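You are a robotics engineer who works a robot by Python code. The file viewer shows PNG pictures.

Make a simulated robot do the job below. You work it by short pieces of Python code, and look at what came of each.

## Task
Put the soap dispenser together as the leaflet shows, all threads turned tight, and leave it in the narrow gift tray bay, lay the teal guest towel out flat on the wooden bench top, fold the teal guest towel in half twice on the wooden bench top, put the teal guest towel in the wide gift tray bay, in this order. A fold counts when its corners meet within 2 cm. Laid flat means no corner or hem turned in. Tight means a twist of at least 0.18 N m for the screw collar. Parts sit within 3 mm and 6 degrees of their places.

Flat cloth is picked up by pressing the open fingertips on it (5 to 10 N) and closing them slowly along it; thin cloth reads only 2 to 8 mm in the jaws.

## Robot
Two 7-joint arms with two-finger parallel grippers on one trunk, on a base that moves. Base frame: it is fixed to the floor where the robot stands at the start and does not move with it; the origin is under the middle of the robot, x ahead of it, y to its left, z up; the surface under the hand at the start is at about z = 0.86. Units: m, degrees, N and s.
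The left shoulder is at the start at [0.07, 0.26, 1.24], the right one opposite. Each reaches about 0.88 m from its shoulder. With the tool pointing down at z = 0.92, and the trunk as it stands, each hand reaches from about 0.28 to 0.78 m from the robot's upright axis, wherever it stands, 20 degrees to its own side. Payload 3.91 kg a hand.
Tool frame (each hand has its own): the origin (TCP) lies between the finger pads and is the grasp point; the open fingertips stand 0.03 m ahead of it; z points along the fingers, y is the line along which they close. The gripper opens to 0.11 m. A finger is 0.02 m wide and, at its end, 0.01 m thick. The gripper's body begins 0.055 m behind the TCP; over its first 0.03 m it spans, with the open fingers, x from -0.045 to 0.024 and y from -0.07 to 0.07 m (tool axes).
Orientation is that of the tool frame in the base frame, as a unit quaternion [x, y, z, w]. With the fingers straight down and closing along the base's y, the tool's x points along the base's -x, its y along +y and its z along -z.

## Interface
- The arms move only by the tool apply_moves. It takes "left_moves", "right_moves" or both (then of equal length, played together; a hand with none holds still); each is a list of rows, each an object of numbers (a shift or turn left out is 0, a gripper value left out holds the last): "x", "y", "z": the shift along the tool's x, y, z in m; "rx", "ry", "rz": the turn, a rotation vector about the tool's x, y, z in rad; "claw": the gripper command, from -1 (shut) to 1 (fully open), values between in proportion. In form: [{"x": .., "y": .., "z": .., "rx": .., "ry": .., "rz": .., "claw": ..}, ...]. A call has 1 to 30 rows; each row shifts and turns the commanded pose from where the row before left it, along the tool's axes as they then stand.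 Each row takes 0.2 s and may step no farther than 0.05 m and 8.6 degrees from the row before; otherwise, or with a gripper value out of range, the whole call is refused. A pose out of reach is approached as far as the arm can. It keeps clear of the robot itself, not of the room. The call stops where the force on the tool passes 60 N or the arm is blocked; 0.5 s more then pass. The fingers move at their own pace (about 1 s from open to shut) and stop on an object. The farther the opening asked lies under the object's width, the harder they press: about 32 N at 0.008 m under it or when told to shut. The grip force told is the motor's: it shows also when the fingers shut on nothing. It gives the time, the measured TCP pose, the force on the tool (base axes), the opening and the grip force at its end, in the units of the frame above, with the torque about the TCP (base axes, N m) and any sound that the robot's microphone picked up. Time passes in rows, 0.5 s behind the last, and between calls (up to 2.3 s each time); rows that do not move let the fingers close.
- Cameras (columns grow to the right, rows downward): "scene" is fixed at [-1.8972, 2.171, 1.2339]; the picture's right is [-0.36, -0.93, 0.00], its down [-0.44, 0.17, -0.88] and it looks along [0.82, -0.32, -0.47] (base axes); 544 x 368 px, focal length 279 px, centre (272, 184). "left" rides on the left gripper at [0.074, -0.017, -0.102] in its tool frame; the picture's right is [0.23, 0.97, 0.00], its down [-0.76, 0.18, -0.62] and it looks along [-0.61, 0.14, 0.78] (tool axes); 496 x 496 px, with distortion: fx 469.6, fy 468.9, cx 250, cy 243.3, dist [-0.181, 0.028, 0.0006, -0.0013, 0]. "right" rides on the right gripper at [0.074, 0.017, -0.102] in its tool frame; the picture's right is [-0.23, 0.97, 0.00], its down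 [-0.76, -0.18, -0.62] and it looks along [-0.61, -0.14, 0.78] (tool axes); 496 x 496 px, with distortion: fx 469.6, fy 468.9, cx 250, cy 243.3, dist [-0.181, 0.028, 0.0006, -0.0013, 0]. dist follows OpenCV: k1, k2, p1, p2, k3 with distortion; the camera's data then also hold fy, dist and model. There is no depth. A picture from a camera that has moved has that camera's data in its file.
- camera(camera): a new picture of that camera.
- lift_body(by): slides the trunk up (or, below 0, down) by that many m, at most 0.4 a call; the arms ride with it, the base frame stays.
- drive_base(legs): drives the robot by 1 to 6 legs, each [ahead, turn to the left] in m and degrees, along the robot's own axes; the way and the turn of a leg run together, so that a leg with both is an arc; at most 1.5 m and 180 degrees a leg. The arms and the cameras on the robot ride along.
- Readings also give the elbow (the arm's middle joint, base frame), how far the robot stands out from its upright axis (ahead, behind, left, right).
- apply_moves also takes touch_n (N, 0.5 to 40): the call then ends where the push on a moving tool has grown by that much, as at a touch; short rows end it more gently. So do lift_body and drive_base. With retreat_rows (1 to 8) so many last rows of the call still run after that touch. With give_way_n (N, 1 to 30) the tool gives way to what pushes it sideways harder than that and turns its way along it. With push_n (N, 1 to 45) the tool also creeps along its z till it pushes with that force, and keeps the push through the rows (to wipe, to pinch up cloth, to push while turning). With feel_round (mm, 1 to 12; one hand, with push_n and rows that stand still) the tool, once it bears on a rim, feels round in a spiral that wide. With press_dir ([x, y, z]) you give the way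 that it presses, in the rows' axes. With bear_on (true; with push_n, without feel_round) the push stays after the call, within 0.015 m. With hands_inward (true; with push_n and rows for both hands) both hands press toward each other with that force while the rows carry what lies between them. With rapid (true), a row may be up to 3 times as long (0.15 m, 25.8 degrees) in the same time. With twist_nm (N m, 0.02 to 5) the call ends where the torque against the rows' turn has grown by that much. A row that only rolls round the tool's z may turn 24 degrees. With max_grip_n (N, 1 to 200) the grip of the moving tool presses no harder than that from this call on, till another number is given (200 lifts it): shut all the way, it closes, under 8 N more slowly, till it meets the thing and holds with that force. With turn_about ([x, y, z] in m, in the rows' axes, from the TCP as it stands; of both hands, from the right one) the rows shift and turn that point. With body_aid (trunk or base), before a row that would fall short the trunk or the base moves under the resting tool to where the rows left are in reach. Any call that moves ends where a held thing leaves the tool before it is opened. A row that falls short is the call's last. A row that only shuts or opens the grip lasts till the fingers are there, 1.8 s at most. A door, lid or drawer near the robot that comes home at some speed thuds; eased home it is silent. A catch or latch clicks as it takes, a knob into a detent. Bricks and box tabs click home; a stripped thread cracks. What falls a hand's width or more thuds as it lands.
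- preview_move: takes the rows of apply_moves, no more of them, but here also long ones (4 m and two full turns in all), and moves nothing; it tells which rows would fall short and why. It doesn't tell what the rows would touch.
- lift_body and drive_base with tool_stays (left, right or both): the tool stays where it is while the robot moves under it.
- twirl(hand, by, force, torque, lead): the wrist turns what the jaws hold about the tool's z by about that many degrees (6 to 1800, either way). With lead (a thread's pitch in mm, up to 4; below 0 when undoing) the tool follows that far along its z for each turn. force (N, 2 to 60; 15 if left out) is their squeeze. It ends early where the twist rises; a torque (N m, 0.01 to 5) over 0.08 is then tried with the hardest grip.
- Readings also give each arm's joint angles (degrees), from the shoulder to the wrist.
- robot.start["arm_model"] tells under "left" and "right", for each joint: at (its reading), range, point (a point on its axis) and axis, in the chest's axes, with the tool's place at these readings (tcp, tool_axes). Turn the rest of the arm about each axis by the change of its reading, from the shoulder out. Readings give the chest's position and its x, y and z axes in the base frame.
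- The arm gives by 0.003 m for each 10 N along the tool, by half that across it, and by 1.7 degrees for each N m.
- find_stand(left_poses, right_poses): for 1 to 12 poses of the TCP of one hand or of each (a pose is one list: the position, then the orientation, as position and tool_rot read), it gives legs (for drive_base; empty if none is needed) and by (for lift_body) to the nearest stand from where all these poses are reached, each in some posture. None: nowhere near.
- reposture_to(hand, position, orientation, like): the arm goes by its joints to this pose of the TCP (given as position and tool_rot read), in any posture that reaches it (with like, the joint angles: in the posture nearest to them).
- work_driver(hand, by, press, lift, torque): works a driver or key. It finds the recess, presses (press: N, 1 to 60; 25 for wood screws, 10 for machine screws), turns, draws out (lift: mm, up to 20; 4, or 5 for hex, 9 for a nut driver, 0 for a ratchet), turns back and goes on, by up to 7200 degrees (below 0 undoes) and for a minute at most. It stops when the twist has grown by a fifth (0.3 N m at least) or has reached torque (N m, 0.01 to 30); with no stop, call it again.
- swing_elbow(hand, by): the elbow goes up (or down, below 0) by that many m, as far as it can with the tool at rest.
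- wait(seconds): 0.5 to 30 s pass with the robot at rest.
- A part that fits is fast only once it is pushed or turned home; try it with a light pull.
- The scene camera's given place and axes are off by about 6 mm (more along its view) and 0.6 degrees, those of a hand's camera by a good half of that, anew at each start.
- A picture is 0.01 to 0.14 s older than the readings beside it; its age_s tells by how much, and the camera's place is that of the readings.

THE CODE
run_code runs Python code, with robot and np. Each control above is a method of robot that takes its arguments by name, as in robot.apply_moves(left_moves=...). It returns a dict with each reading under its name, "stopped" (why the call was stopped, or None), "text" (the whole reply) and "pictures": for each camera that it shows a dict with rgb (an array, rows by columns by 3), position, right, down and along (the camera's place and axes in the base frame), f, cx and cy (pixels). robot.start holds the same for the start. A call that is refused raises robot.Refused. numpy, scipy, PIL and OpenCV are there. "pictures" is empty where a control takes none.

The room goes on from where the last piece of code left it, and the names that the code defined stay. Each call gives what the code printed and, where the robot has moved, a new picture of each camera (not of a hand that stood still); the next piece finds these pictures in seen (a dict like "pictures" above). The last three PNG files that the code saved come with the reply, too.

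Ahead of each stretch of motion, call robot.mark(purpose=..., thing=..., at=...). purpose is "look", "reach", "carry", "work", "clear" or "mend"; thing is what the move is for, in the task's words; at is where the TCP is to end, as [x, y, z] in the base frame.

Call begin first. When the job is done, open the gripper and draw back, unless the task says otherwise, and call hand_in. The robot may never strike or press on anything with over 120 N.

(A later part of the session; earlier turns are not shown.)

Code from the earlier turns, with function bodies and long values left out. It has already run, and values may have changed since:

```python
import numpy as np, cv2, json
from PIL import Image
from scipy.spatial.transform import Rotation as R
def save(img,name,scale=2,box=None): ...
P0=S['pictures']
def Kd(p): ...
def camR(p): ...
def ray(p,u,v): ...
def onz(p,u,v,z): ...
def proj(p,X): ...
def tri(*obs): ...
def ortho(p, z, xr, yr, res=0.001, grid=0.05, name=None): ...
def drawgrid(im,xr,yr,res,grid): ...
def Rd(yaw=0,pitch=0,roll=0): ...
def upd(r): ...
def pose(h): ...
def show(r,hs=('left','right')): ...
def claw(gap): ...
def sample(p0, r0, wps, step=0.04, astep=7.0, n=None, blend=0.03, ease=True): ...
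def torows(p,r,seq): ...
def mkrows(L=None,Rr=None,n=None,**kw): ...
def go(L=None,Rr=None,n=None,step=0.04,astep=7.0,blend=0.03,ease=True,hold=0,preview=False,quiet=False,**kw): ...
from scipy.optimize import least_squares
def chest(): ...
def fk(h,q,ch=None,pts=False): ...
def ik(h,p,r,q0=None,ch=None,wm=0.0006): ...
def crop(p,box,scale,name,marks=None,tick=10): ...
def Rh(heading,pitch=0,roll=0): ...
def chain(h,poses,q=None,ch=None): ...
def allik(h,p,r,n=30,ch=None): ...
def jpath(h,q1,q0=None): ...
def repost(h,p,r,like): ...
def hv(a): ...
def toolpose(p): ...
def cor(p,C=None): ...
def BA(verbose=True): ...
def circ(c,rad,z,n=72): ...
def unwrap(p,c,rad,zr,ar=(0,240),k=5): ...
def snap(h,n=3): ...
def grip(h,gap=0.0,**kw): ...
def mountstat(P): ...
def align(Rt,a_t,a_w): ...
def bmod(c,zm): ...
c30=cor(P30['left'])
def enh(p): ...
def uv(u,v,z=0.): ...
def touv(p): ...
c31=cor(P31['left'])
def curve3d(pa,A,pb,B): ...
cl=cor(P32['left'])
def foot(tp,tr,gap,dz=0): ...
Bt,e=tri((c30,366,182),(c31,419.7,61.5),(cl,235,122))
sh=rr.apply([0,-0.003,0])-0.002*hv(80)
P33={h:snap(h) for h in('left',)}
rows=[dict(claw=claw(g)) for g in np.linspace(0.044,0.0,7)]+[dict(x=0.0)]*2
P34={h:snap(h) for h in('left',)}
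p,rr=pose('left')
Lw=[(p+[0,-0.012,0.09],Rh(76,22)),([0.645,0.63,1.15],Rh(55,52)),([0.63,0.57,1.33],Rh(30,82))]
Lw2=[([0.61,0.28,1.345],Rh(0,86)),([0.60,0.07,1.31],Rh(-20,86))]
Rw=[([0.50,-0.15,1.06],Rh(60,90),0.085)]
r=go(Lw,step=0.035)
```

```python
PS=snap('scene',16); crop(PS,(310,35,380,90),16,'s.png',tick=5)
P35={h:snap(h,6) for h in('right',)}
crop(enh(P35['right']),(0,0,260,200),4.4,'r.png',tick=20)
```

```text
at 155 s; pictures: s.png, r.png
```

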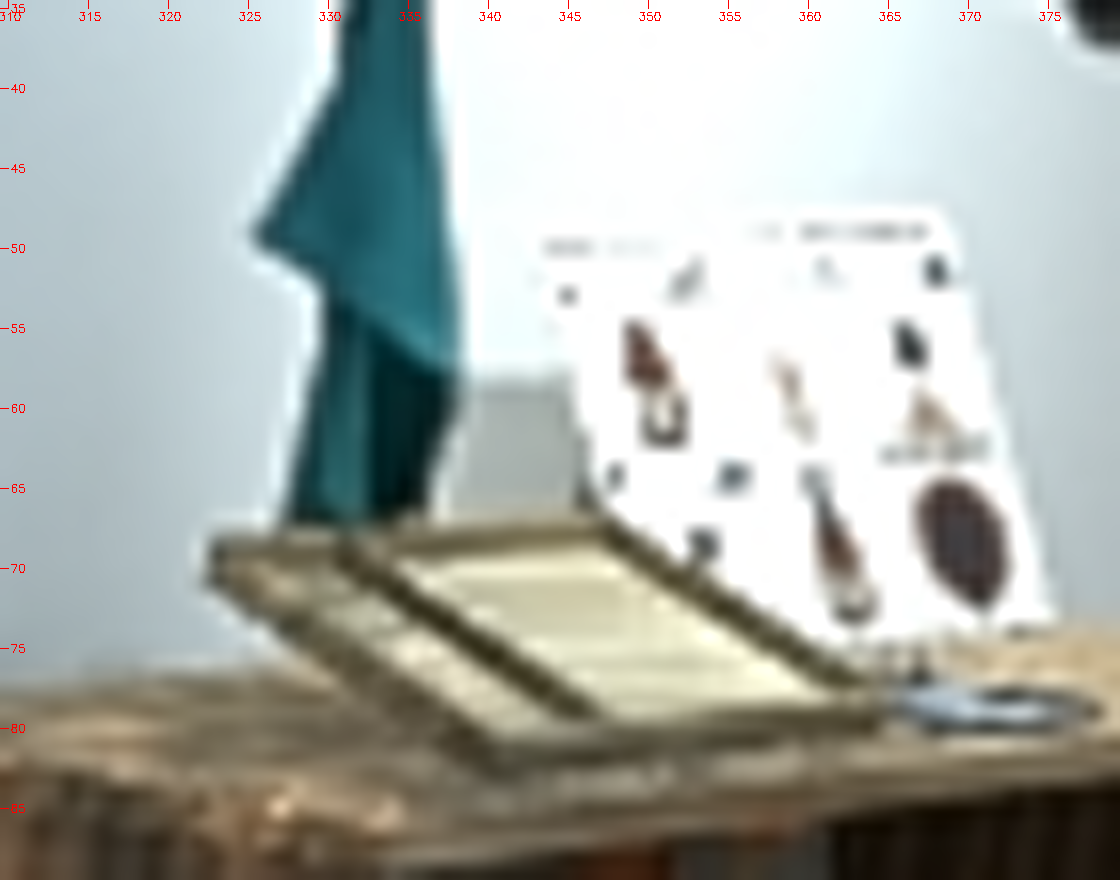

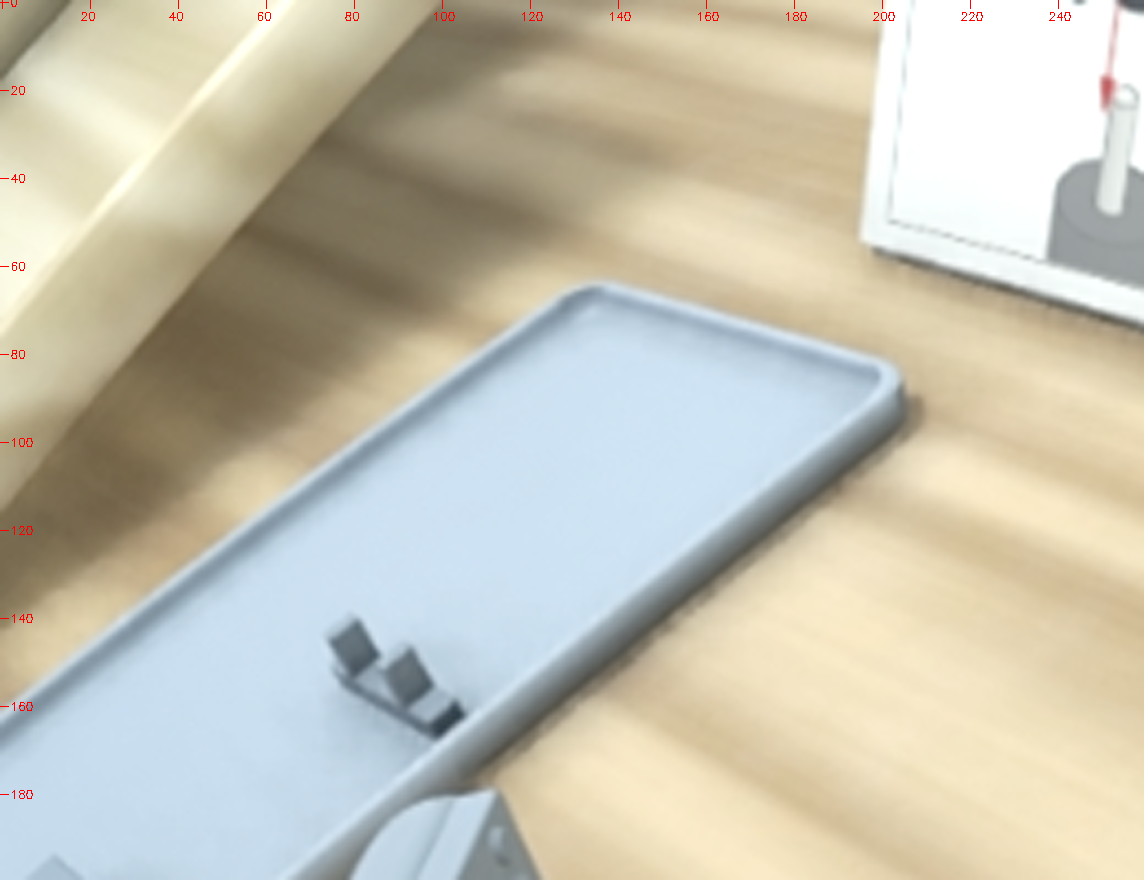

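```python
PS=snap('scene',8)
d=np.abs(PS['rgb'].astype(int)-P0['scene']['rgb'].astype(int)).sum(2)
a=crop(PS,(190,0,544,260),3.3,'s.png',tick=20)
Image.fromarray(cv2.resize(np.clip(d*2,0,255).astype(np.uint8),None,fx=2,fy=2)).save('d.png')
for P_ in ([0.3,0.58,0],[0.2,0.6,0],[0.1,0.6,0],[0,0.6,0],[0.25,0.55,0.5],[0.1,0.2,0.2]): print(P_,proj(PS,P_))
r=upd(robot.wait(seconds=0.5)); print(r['text'])
```

```text
[0.3, 0.58, 0] [[339.15226238 168.78915873]]
[0.2, 0.6, 0] [[342.97819717 173.0477232 ]]
[0.1, 0.6, 0] [[348.78993095 177.25031728]]
[0, 0.6, 0] [[354.96340113 181.71449101]]
[0.25, 0.55, 0.5] [[350.9083026  122.31569431]]
[0.1, 0.2, 0.2] [[385.69176305 152.63005919]]
clock: 156.0
left_position: [0.631, 0.5696, 1.3282]
left_tool_rot: [0.73, 0.197, 0.632, -0.17]
left_ft_force: [-0.7, -0.2, -3.3]
left_mean force: [-0.06, -0.44, -3.13]
left_torque: [-0.02, 0.08, 0.03]
left_finger_gap: 0.003
left_gripper_force: 24.9
left_joint angles: [146.2, 76.8, -116.3, 122.6, -74.5, -51.2, -31.5]
left_elbow: [0.2482, 0.6236, 1.3291]
right_position: [0.5701, -0.0998, 1.0002]
right_tool_rot: [0.672, 0.388, 0.548, -0.312]
right_ft_force: [0.4, 0.1, 0.8]
right_mean force: [0.19, -0.04, -0.32]
right_torque: [0.01, 0.01, 0.01]
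right_finger_gap: 0.0852
right_gripper_force: 0.0
right_joint angles: [41.8, 52.7, -71.1, 127.5, -4.2, -14.9, -123.3]
right_elbow: [0.3482, -0.5433, 1.0616]
trunk travel left (down, up): [-0.754, 0.186]
robot x, y, heading: [0.104, -0.0003, -0.0]
stands out: [0.56, 0.284, 0.697, 0.617]
chest position: [0.104, 0.0009, 1.2431]
chest axes: [[1.0, -0.0012, -0.0003], [0.0012, 1.0, -0.0004], [0.0003, 0.0004, 1.0]]
at 156 s; pictures: scene, s.png, d.png
```

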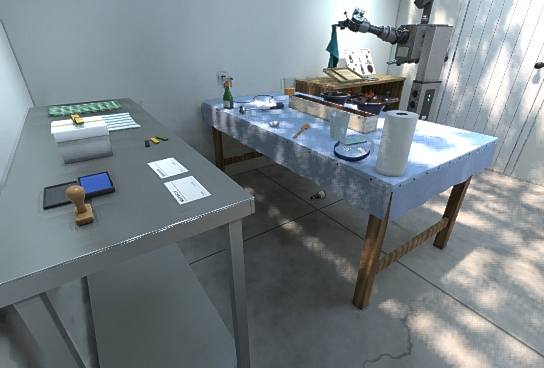

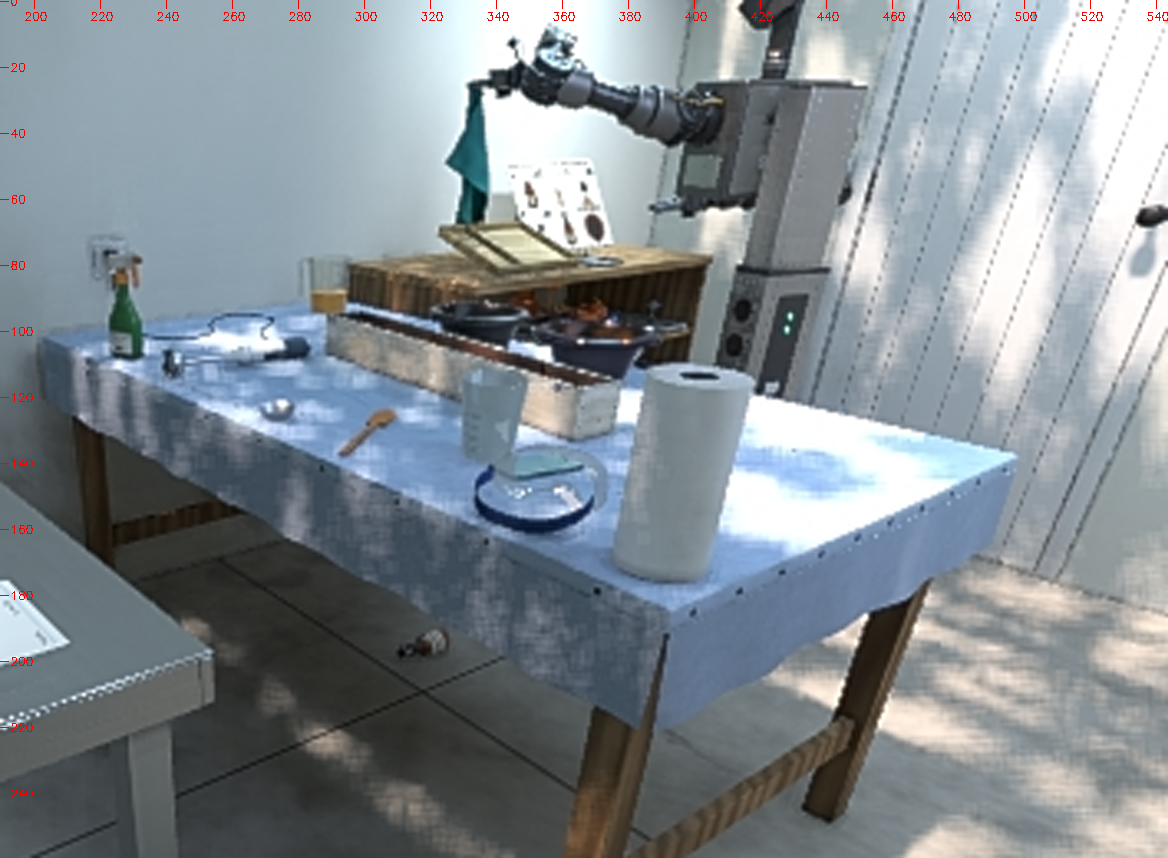

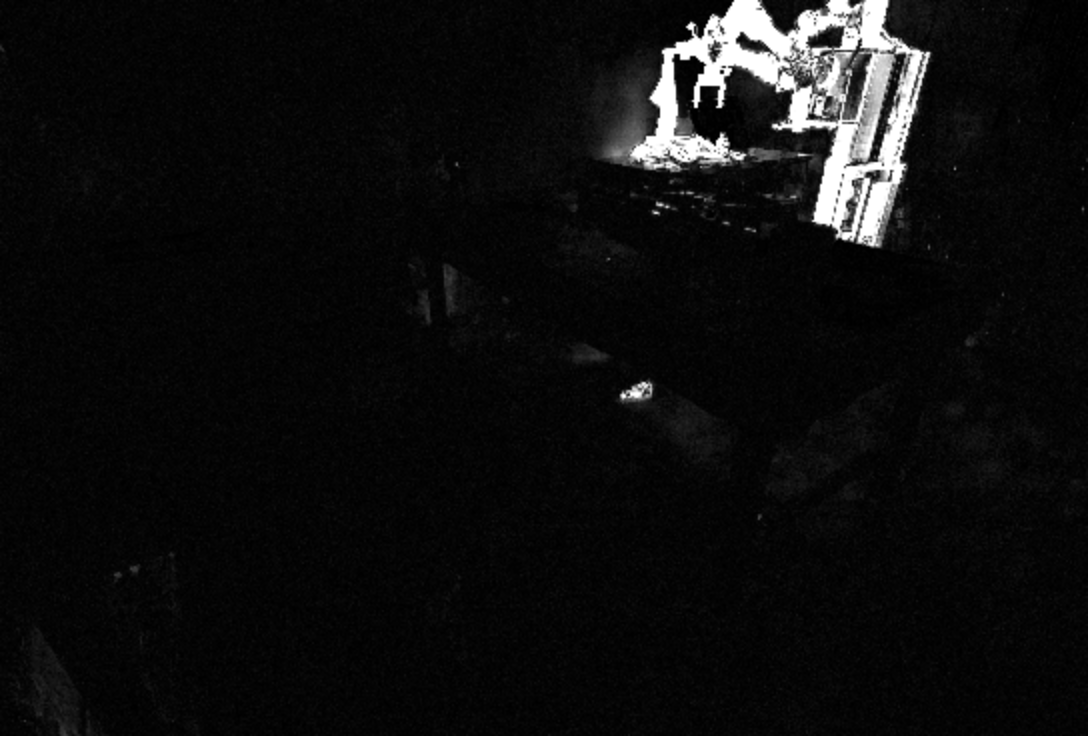

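```python
print('dispenser',onz(PS,321,194.5,0.028),onz(PS,312,197.5,0.02))
crop(PS,(300,180,340,210),24,'s.png',tick=5)
Rw=[([0.62,0.05,1.08],Rh(80,84),0.11),([0.655,0.25,1.11],Rh(97,84),0.11)]
r=go(None,Rw,preview=True)
if 'every row' in r['text']:
    robot.mark(purpose='mend',thing='teal guest towel caught on the gift tray',at=Rw[-1][0])
    r=go(None,Rw); print(r['right_elbow'],r['left_ft_force'])
    P36={h:snap(h,6) for h in('right',)}
    crop(enh(P36['right']),(60,0,380,240),3.6,'r.png',tick=20)
```

```text
dispenser [-0.13502141  1.04663529  0.028     ] [-0.13984519  1.13499595  0.02      ]
11 rows: every row is in reach
t 159.3 stopped: None
  right [0.6549 0.2487 1.1126] ypr [-83.1 -84.3  -0. ] F [-0.8, 0.4, -0.5] T [-0.01, -0.06, 0.04] gap 0.11 gf 0.0 q [73.2, -3.3, -76.3, 65.3, -23.5, 24.7, -116.6]
[0.5351, -0.2075, 1.1396] [-1.1, 0.3, -2.7]
at 160 s; pictures: scene, right, s.png, r.png
```

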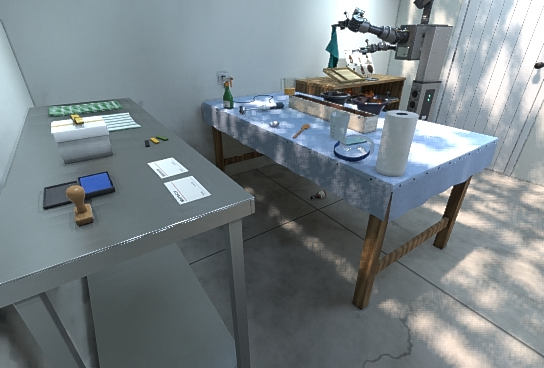

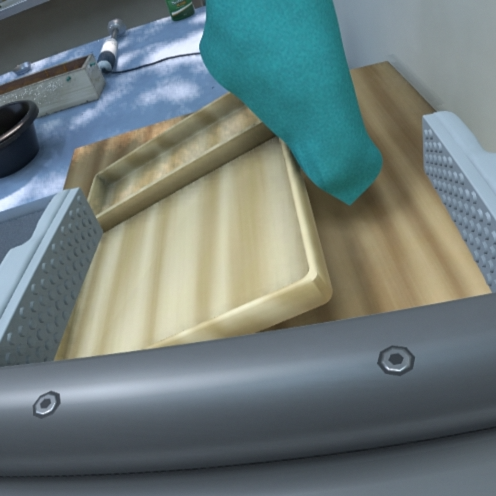

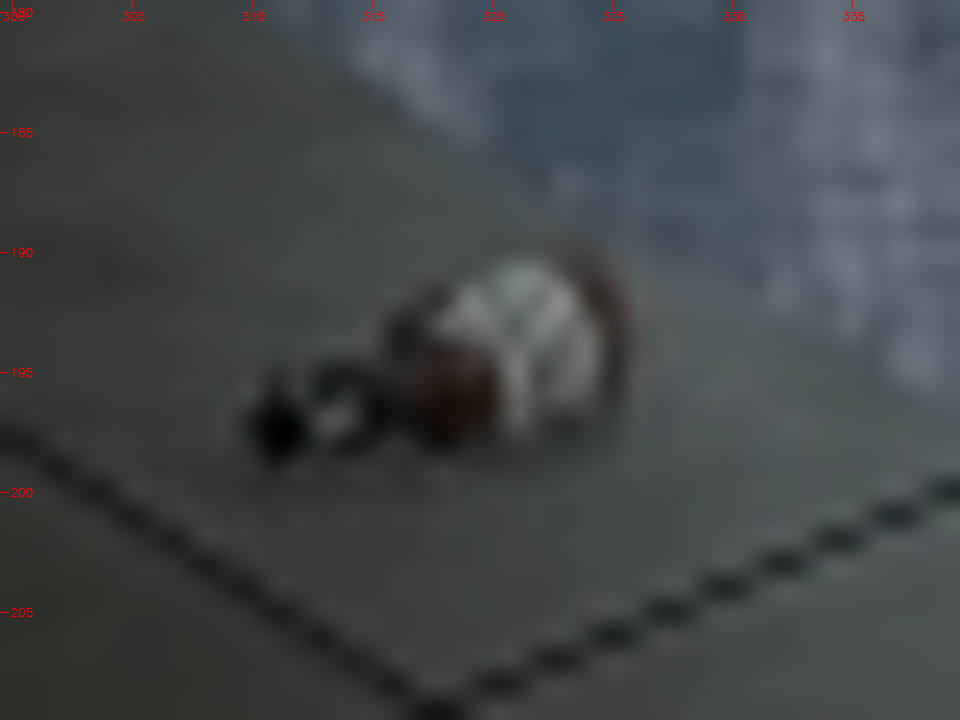

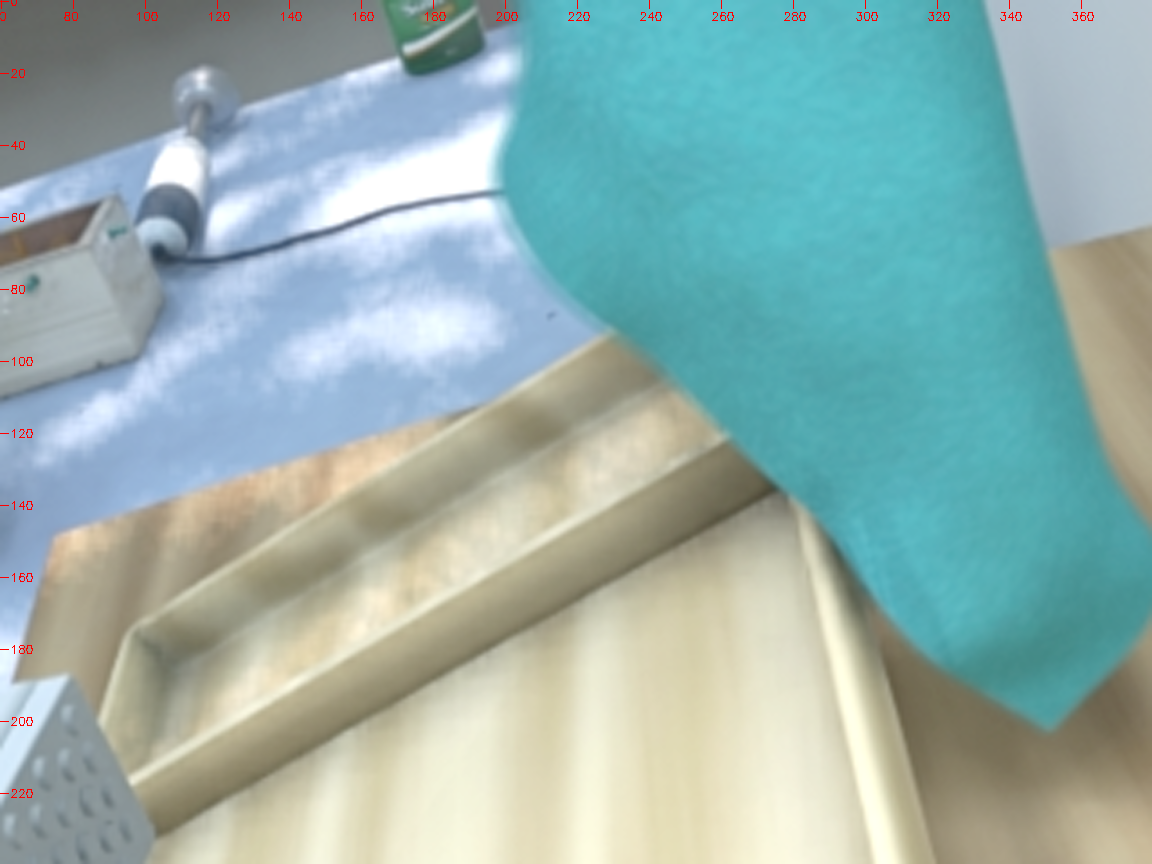

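```python
c36=cor(P36['right'])
TR=dict(nl=[0.360,0.633,0.8886],nr=[0.415,0.319,0.8886],fr=[0.671,0.359,0.8886],fl=[0.616,0.673,0.8886],dn=[0.379,0.534,0.8886],df=[0.635,0.574,0.8886])
TR={k:np.array(v) for k,v in TR.items()}
def traypts(x):
    piv=(TR['nl']+TR['nr'])/2; piv[2]=0.862
    Rm=R.from_euler('z',x[2],degrees=True)*R.from_rotvec(-np.radians(x[3])*hv(99.5))
    return {k:piv+[x[0],x[1],0]+Rm.apply(v-piv) for k,v in TR.items()}
def f(x):
    T=traypts(x); res=list(proj(c36,T['nl'])[0]-[96,175.5])+list(proj(c36,T['fr'])[0]-[316,278])
    for k,(u,v) in dict(fl=(322.7,68.5),fr=(347,66.5),nl=(339.5,80),nr=(364,78)).items(): res+=list((proj(PS,T[k])[0]+x[4:6]-[u,v])*3)
    return res
s=least_squares(f,[0,0,0,20,0,0]);print(s.x,np.round(s.fun,1));T=traypts(s.x);print({k:np.round(v,3) for k,v in T.items()})
crop(enh(P36['right']),(60,0,420,360),3,'r.png',proj(c36,[T[a]+(T[b]-T[a])*t for a,b in[('nl','nr'),('nr','fr'),('fr','fl'),('fl','nl'),('dn','df')] for t in np.linspace(0,1,30)]),tick=20)
PSc=dict(PS);PSc['cx']=PS['cx']+s.x[4];PSc['cy']=PS['cy']+s.x[5]
print('low corner',tri((c36,352,202),(PSc,333,74)))
print('bulge',tri((c36,198,50),(PSc,338,58)))
print('disp',onz(PSc,321,194.5,0.028),onz(PSc,311,197.3,0.025))
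```

```text
[ 3.40471522e-04  1.35921330e-03  4.47672949e-01  1.72880181e+01
 -2.64858355e+00  2.41989242e+00] [ 0.7  0.7 -0.2 -0.1 -0.8 -0.1 -0.6  0.6  0.2  0.5  1.2 -1. ]
{'nl': array([0.351, 0.633, 0.887]), 'nr': array([0.409, 0.319, 0.888]), 'fr': array([0.653, 0.359, 0.965]), 'fl': array([0.596, 0.673, 0.964]), 'dn': array([0.371, 0.534, 0.888]), 'df': array([0.615, 0.574, 0.965])}
low corner (array([0.67798123, 0.49888454, 0.90191847]), [0.0036, 0.0036])
bulge (array([0.56764167, 0.53317825, 1.05708375]), [0.0047, 0.0047])
disp [-0.10702253  1.00448077  0.028     ] [-0.11376407  1.1055597   0.025     ]
at 160 s; pictures: r.png
```

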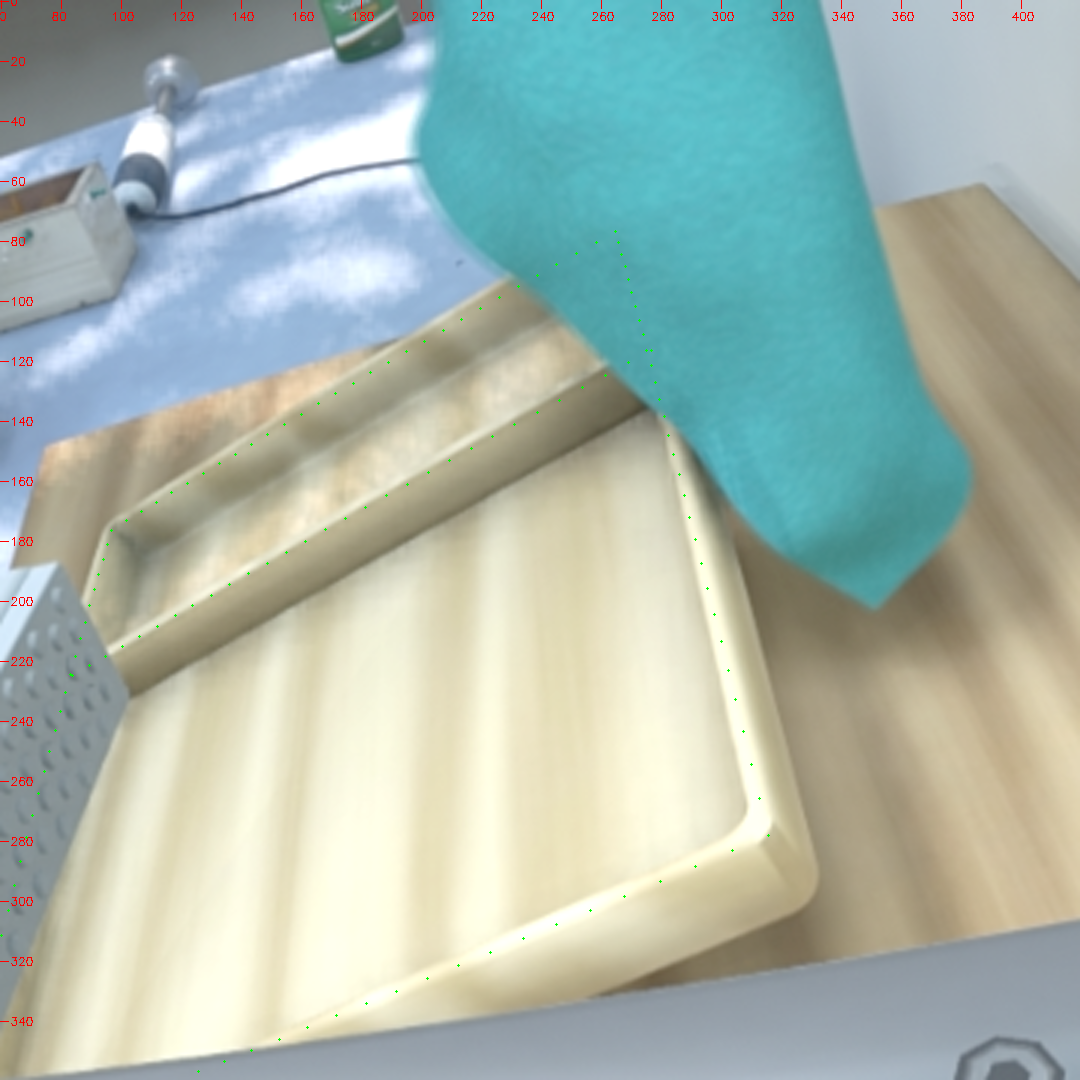

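```python
Rw=[([0.49,0.38,1.03],Rh(52,80),0.11)]
r=go(None,Rw,preview=True)
if 'every row' in r['text']:
    robot.mark(purpose='mend',thing='gift tray',at=Rw[-1][0])
    r=go(None,Rw); print(r['right_elbow'],r['left_ft_force'])
    P37={h:snap(h,6) for h in('right',)}
    crop(enh(P37['right']),(130,0,380,190),4.6,'r.png',tick=20)
```

```text
8 rows: right hand would fall short: row 7 (row 7: the arm would meet the robot's body; short by 0.02 m and 4.0 degrees; no clear posture reaches the last pose from here; it does with the tool turned by [2.0, 2.0, 15.0] degrees about the base axes; with body_aid the robot looks for a place from which the rows are in reach)
at 162 s; pictures: scene
```

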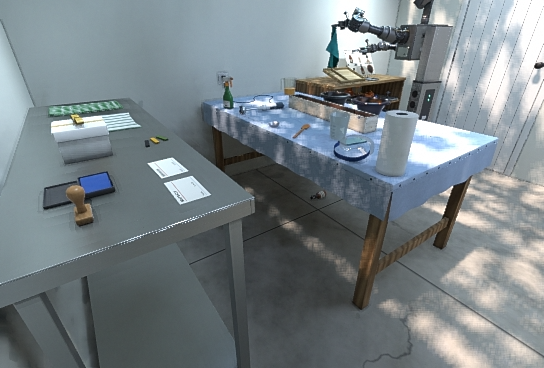

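```python
for Rw in ([([0.51,0.37,1.03],Rh(64,80),0.11)],[([0.53,0.36,1.03],Rh(70,80),0.11)]):
    r=go(None,Rw,preview=True)
    if 'every row' in r['text']:
        robot.mark(purpose='mend',thing='gift tray',at=Rw[-1][0])
        r=go(None,Rw); print(r['right_elbow'],r['left_ft_force'])
        P37={h:snap(h,6) for h in('right',)}
        crop(enh(P37['right']),(130,0,380,190),4.6,'r.png',tick=20)
        break
```

```text
7 rows: every row is in reach
t 163.4 stopped: None
  right [0.5113 0.3692 1.0272] ypr [-114.3  -79.7    1.9] F [-0.9, -0.2, 0.1] T [-0.04, -0.05, 0.02] gap 0.11 gf 0.1 q [52.7, -19.1, -90.3, 83.0, 9.0, -38.8, -129.0]
[0.4453, -0.1093, 1.0324] [0.3, -0.7, -1.8]
at 164 s; pictures: scene, right, r.png
```

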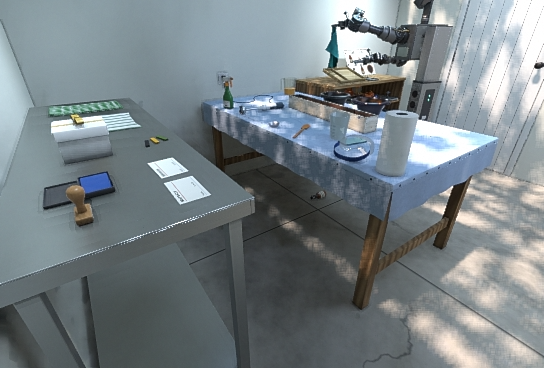

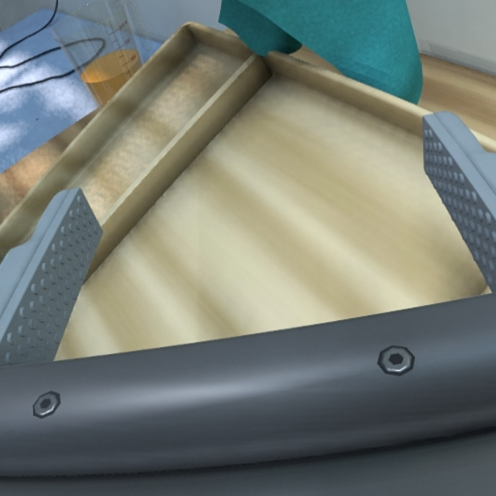

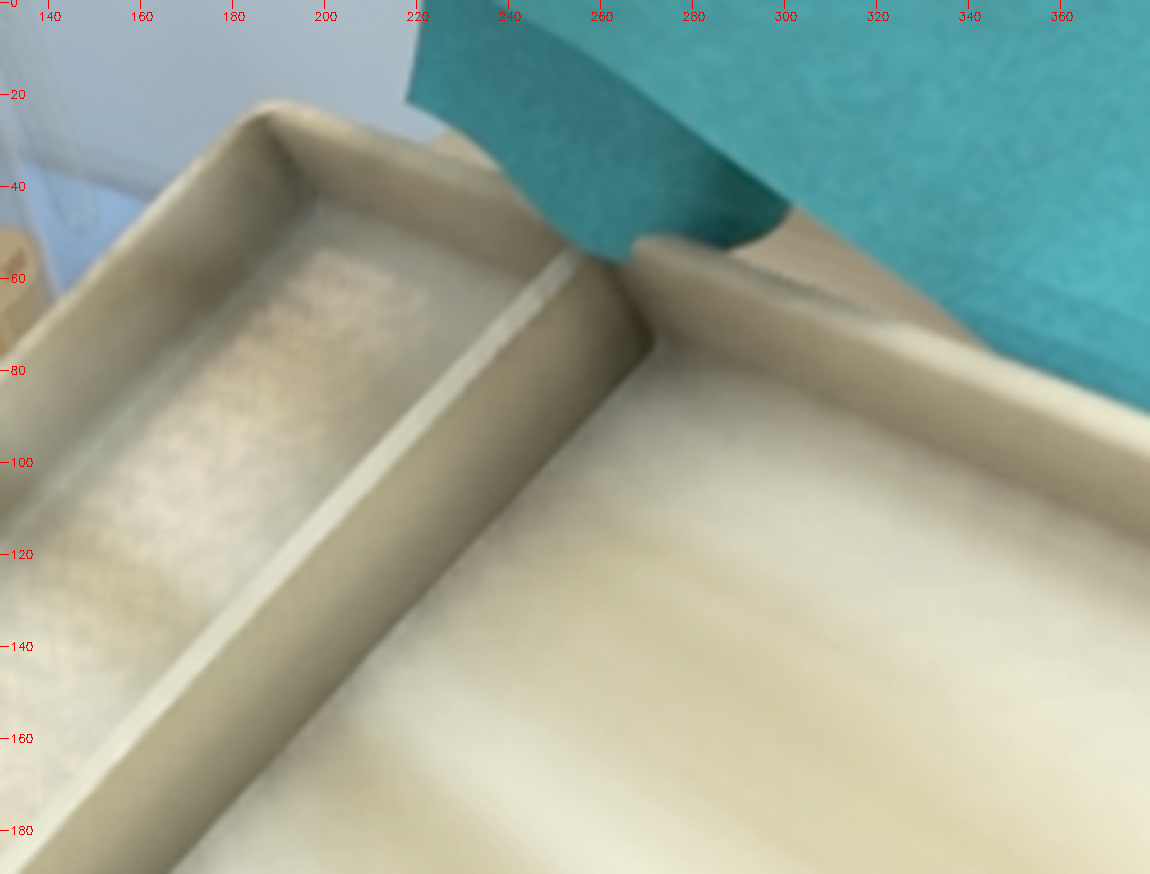

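```python
c37=cor(P37['right'])
print('corner A',tri((c37,218,21),(PSc,328,67)))
p,rr=pose('left')
robot.mark(purpose='mend',thing='gift tray',at=(p+[0.02,0,-0.10]).tolist())
r=go([(p+[0.02,0.003,-0.10],None)],step=0.01,hold=3); print(r.get('left_mean force'),r.get('heard'))
P38={h:snap(h,4) for h in('right',)}
crop(enh(P38['right']),(160,0,410,190),4.6,'r.png',tick=20)
crop(snap('scene',6),(310,25,380,90),14,'s.png',tick=5)
```

```text
corner A (array([0.60083776, 0.61169697, 0.97862165]), [0.0045, 0.0045])
t 167.1 stopped: None
  left [0.6511 0.5724 1.2264] ypr [-149.1  -82.     0.9] F [0.1, -0.6, -0.5] T [-0.04, 0.02, 0.1] gap 0.003 gf 25.1 q [129.7, 83.6, -121.0, 123.2, -41.0, -63.0, -53.8]
[-0.16, -0.06, 0.11] None
at 168 s; pictures: scene, left, r.png, s.png
```

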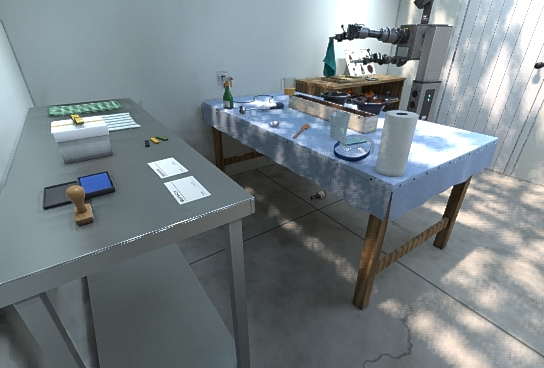

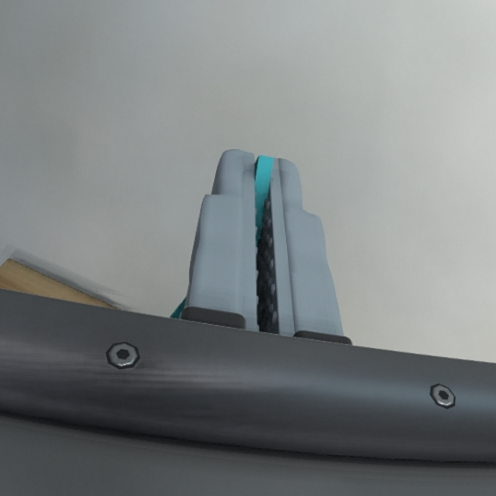

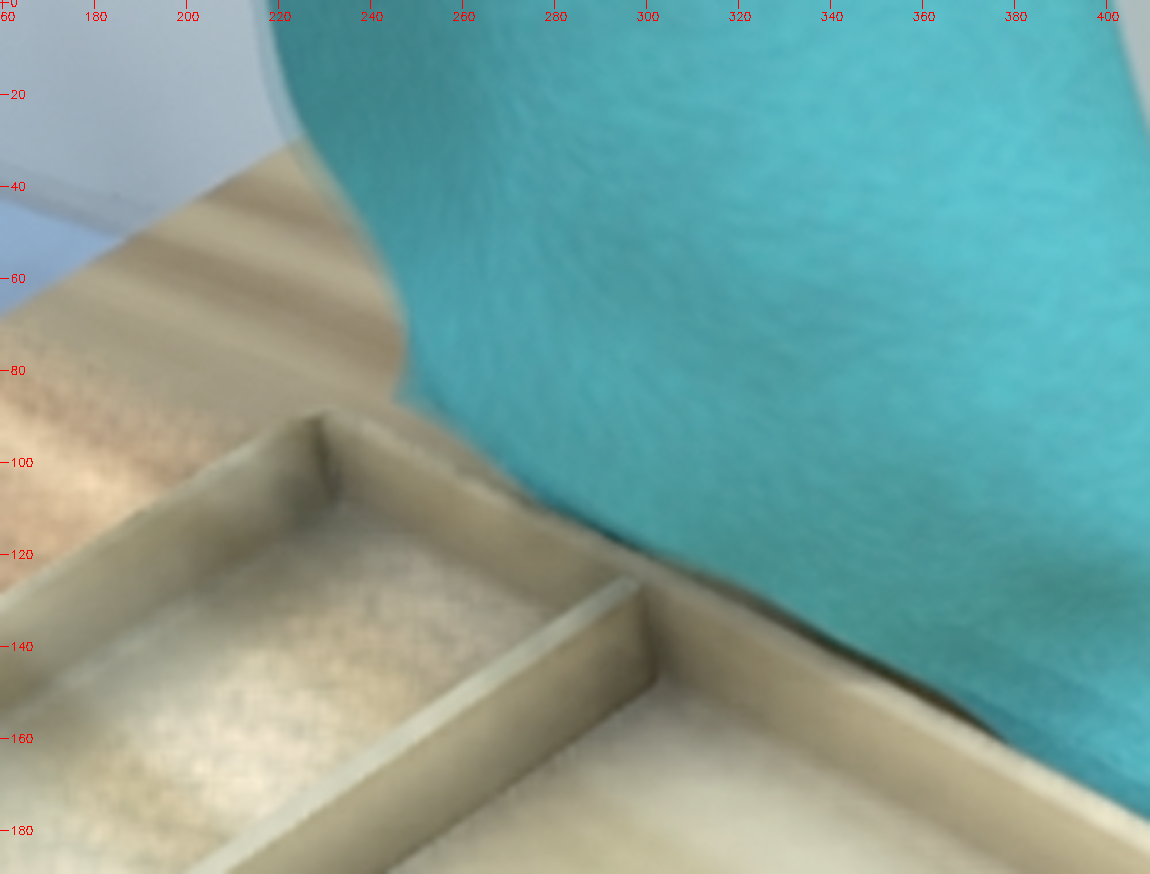

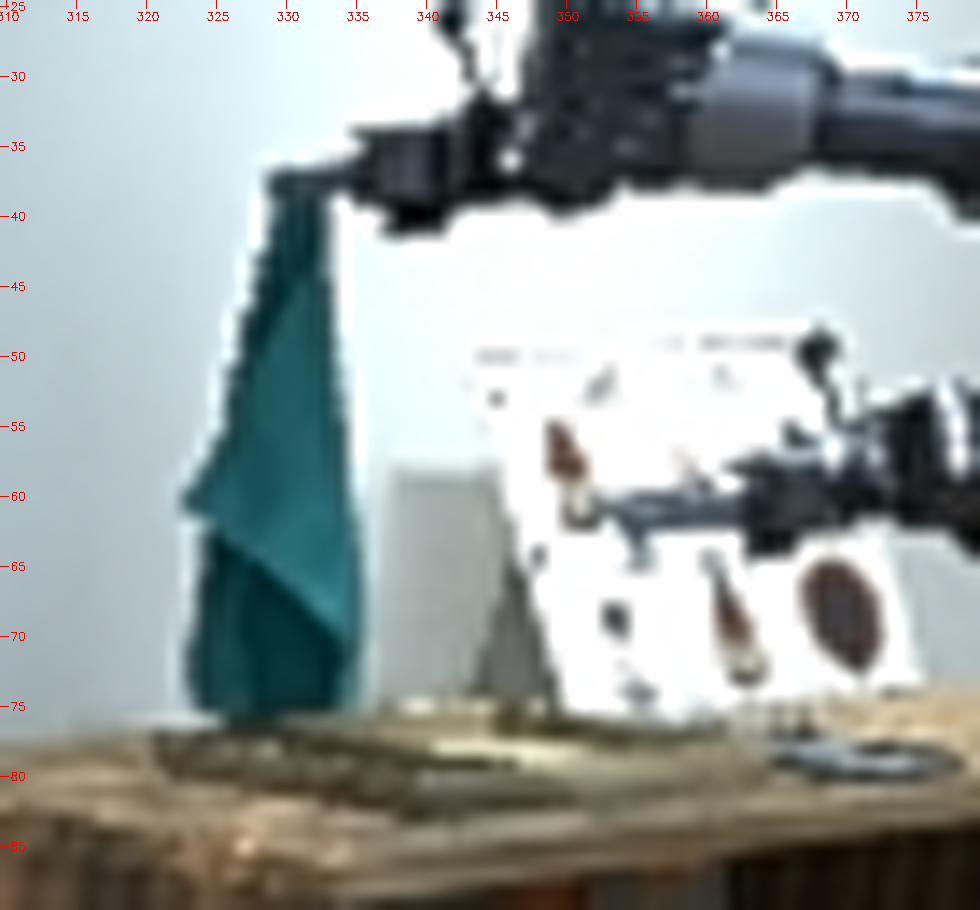

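```python
PS=snap('scene',8)
# calibrate the scene camera's turn on known points
known=[(uv(0.415,-0.389,0.862),(405.3,77.4),P0['scene']),(np.array([0.461,0.598,1.012]),(338,63.8),None)]
gripB=pose('left')[0]+pose('left')[1].apply([0,0,0.029]); print(proj(PS,gripB),proj(PS,known[0][0]),proj(PS,known[1][0]))
def scn(p):
    q=dict(p); best=least_squares(lambda w:np.concatenate([proj({**p,**dict(zip(('right','down','along'),(camR(p)@R.from_rotvec([w[0],w[1],0]).as_matrix()).T))},P_)[0]-o for P_,o in[(known[0][0],known[0][1]),(known[1][0],known[1][1]),(gripB,(328.7,37.3))]]),[0,0]); 
    print(np.degrees(best.x),best.fun); q.update(zip(('right','down','along'),(camR(p)@R.from_rotvec([best.x[0],best.x[1],0]).as_matrix()).T)); return q
SC=scn(PS)
crop(PS,(190,70,520,330),3.6,'s.png',tick=20)
for nm,(u,v) in dict(legnear=(361,308),legright=(440,249),legleft=(219,172)).items(): print(nm,onz(SC,u,v,0))
for z in (0.72,0.76,0.8):
    print(z,[np.round(onz(SC,u,v,z)[:2],2) for u,v in[(391.5,184),(497.5,137),(201,102),(287,91)]])
print('disp',onz(SC,321,194.5,0.028),onz(SC,311,197.3,0.025))
print('bench left end',touv(onz(c36,74,147,0.862)),touv(onz(c36,386,61,0.862)))
```

```text
[[331.14705268  35.19529607]] [[408.30785788  74.16220478]] [[340.32397194  61.45718215]]
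[0.38402784 0.43705897] [ 0.03287104 -0.68618073 -0.12036808  0.10151508  0.02436779  0.51994744]
legnear [-1.16513529  1.38748664  0.        ]
legright [-0.98024015  0.61872249  0.        ]
legleft [0.70689808 1.73041316 0.        ]
0.72 [array([-1.17,  1.38]), array([-0.92,  0.38]), array([0.66, 1.84]), array([0.91, 0.9 ])]
0.76 [array([-1.22,  1.44]), array([-1.  ,  0.52]), array([0.46, 1.86]), array([0.69, 1.  ])]
0.8 [array([-1.28,  1.5 ]), array([-1.07,  0.66]), array([0.26, 1.89]), array([0.47, 1.1 ])]
disp [-0.11408376  1.01319933  0.028     ] [-0.12058952  1.11397706  0.025     ]
bench left end [0.4221 0.6878 0.862 ] [0.9501 0.6792 0.862 ]
at 168 s; pictures: s.png
```

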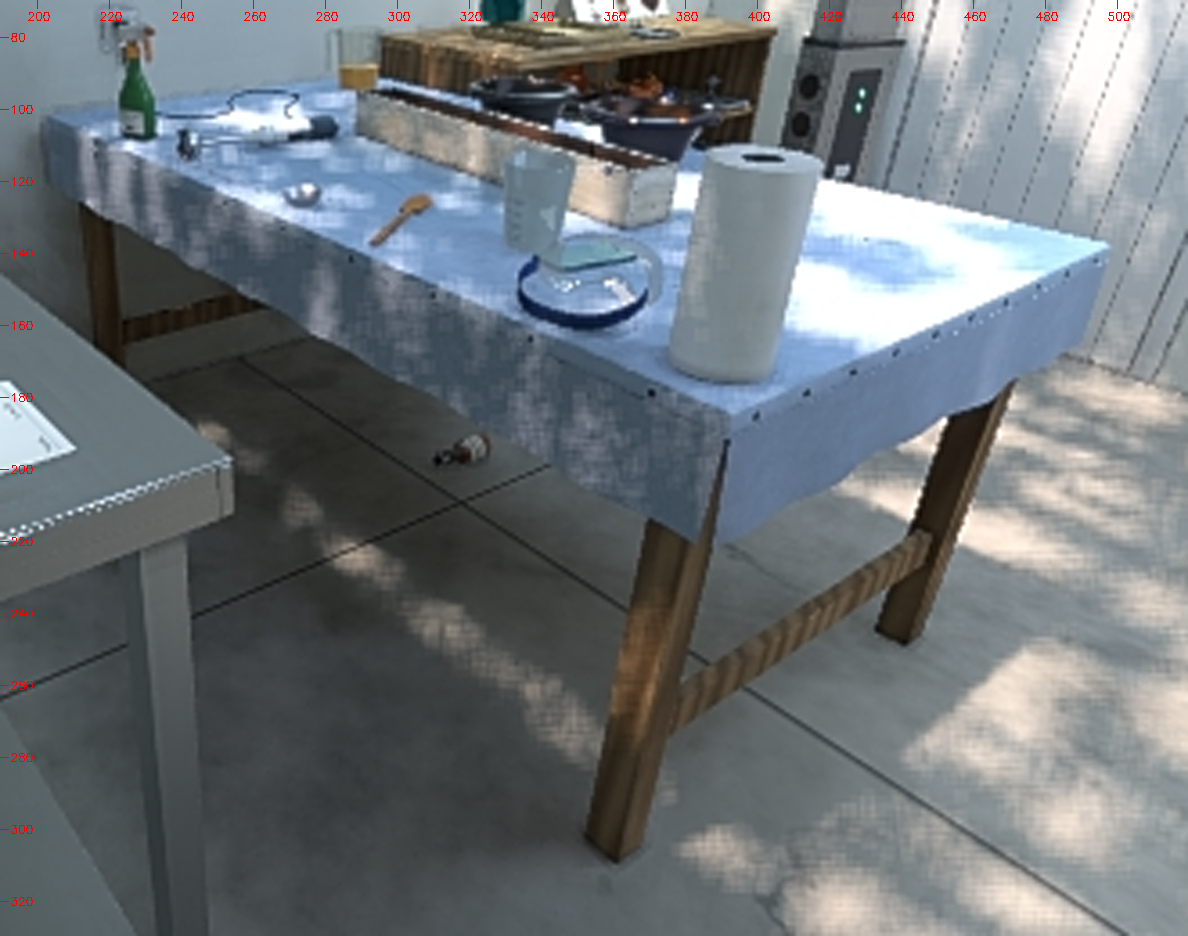

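```python
p,rr=pose('left')
Lw=[(p+[0.012,0,0.125],None)]
Rw=[([0.53,0.12,1.07],Rh(64,86),0.11)]
r=go(Lw,Rw,step=0.03,preview=True)
if 'every row' in r['text']:
    robot.mark(purpose='mend',thing='teal guest towel',at=Lw[-1][0].tolist())
    r=go(Lw,Rw,step=0.03,hold=2); print(r.get('left_mean force'))
    P39={h:snap(h,3) for h in('right',)}
    crop(snap('scene',4),(310,15,380,90),12,'s.png',tick=5)
```

```text
10 rows: every row is in reach
t 170.9 stopped: None
  left [0.6637 0.5726 1.3529] ypr [-148.9  -82.1    0.9] F [0.7, 0.3, -0.4] T [-0.01, -0.03, 0.06] gap 0.003 gf 25.1 q [141.3, 73.0, -111.9, 114.6, -69.3, -49.8, -37.6]
  right [0.5293 0.1242 1.0707] ypr [-119.9  -86.    -3.9] F [0.6, 0.0, 0.3] T [0.01, 0.0, 0.0] gap 0.11 gf 0.1 q [54.5, 18.5, -88.0, 123.8, 12.2, -38.4, -129.7]
[-0.21, 0.23, 0.04]
at 172 s; pictures: scene, right, left, s.png
```

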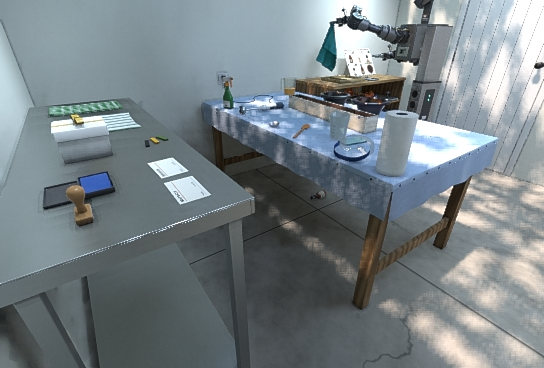

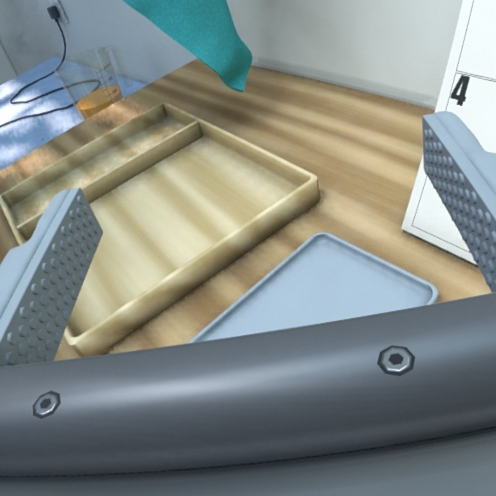

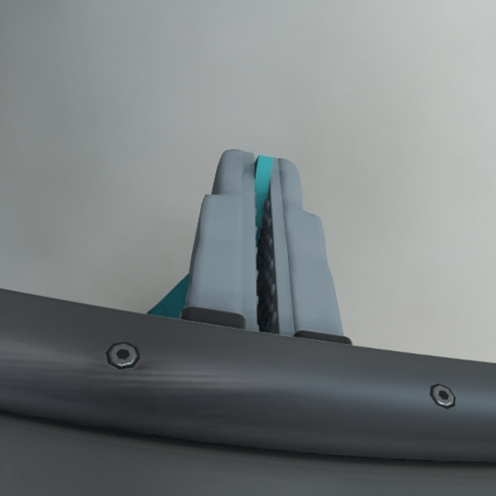

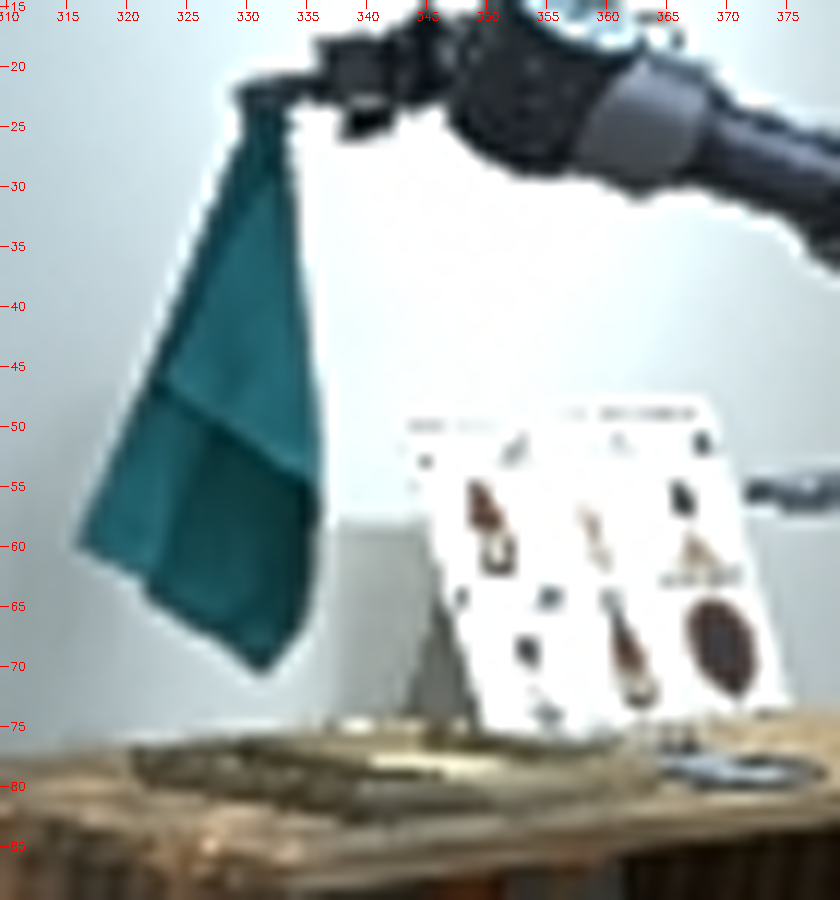

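```python
p,rr=pose('left')
Rw=[([0.52,-0.15,1.07],Rh(50,75),0.11),([0.52,-0.42,1.06],Rh(35,60),0.11)]
Lw=[([0.635,0.33,1.345],Rh(-12,80)),([0.60,0.12,1.30],Rh(-25,78))]
go(Lw,Rw,step=0.035,preview=True)
Lw2=[(uv(0.575,-0.07,1.24),Rh(-28,72)),(uv(0.565,-0.20,1.08),Rh(-40,55)),(uv(0.565,-0.315,0.905),Rh(-55,35))]
print([np.round(w[0],3) for w in Lw2])
go(Lw+Lw2,step=0.05,astep=8,preview=True)
q=chain('left',[('w',w[0],w[1]) for w in Lw+Lw2]);q=chain('right',[('w',w[0],w[1]) for w in Rw])
```

```text
17 rows: right hand would fall short: row 7, 8, 9, 10 (row 7: joint 4 at its end (1 is at the shoulder); short by 0.031 m and 2.0 degrees; another posture of the arm reaches the last pose; with body_aid the robot looks for a place from which the rows are in reach)
[array([0.575, 0.071, 1.24 ]), array([ 0.597, -0.057,  1.08 ]), array([ 0.624, -0.169,  0.905])]
21 rows: left hand would fall short: row 11, 12, 18, 19, 20 (row 11: joint 3, 4 at its end (1 is at the shoulder); short by 0.044 m and 3.0 degrees; the last pose is in reach with the trunk moved by -0.05 m; with body_aid the robot looks for a place from which the rows are in reach)
left w [124.  70. -86. 135. -59. -31. -40.] 0.0 0.0 elbow [0.3  0.61 1.34] j5 [0.4  0.41 1.42] j6 [0.45 0.37 1.38]
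left w [ 148.   28. -124.  144.  -42.  -50.   -6.] 0.0 0.0 elbow [0.37 0.42 1.53] j5 [0.4  0.22 1.41] j6 [0.43 0.2  1.34]
left w [ 156.    4. -147.  144.  -11.  -54.   -5.] 0.0074 1.1 elbow [0.35 0.27 1.58] j5 [0.41 0.17 1.38] j6 [0.42 0.15 1.3 ]
left w [ 109.    6. -111.  124.  -47.  -47.  -21.] 0.0 0.0 elbow [0.53 0.27 1.36] j5 [0.48 0.07 1.26] j6 [0.48 0.04 1.19]
left w [ 77.  -6. -97.  81. -49. -27. -70.] 0.0 0.0 elbow [0.53 0.19 1.16] j5 [ 0.57 -0.04  1.12] j6 [ 0.56 -0.08  1.06]
right w [  51.   66.  -78.  144.    0.  -28. -114.] 0.009 2.1 elbow [ 0.32 -0.59  1.14] j5 [ 0.4  -0.37  1.11] j6 [ 0.41 -0.3   1.11]
right w [  41.  104.  -68.  131.   -4.    2. -101.] 0.0 0.0 elbow [ 0.14 -0.63  1.3 ] j5 [ 0.33 -0.55  1.19] j6 [ 0.39 -0.52  1.15]
at 174 s; pictures: scene
```

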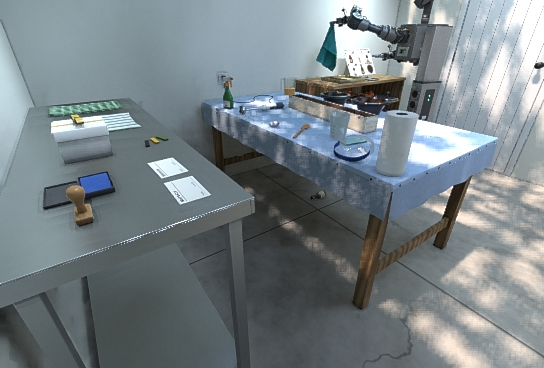

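```python
Rw=[([0.61,-0.12,1.06],Rh(50,62),0.11),([0.58,-0.45,1.06],Rh(30,42),0.11)]
Lw=[([0.655,0.33,1.345],Rh(-22,78)),([0.63,0.13,1.31],Rh(-42,74))]
Lw2=[([0.61,0.055,1.24],Rh(-45,68)),([0.60,-0.05,1.08],Rh(-48,58)),([0.612,-0.15,0.905],Rh(-52,45))]
r1=go(Lw,Rw,step=0.04,preview=True)
r2=go(Lw+Lw2,step=0.04,astep=8,preview=True)
```

```text
16 rows: every row is in reach
26 rows: left hand would fall short: row 20, 21, 22, 23, 24, 25, 26 (row 20: the arm would meet the other arm; short by 0.025 m and 1.0 degrees; the last pose is in reach with the trunk moved by 0.1 m; with body_aid the robot looks for a place from which the rows are in reach)
at 177 s; pictures: scene
```

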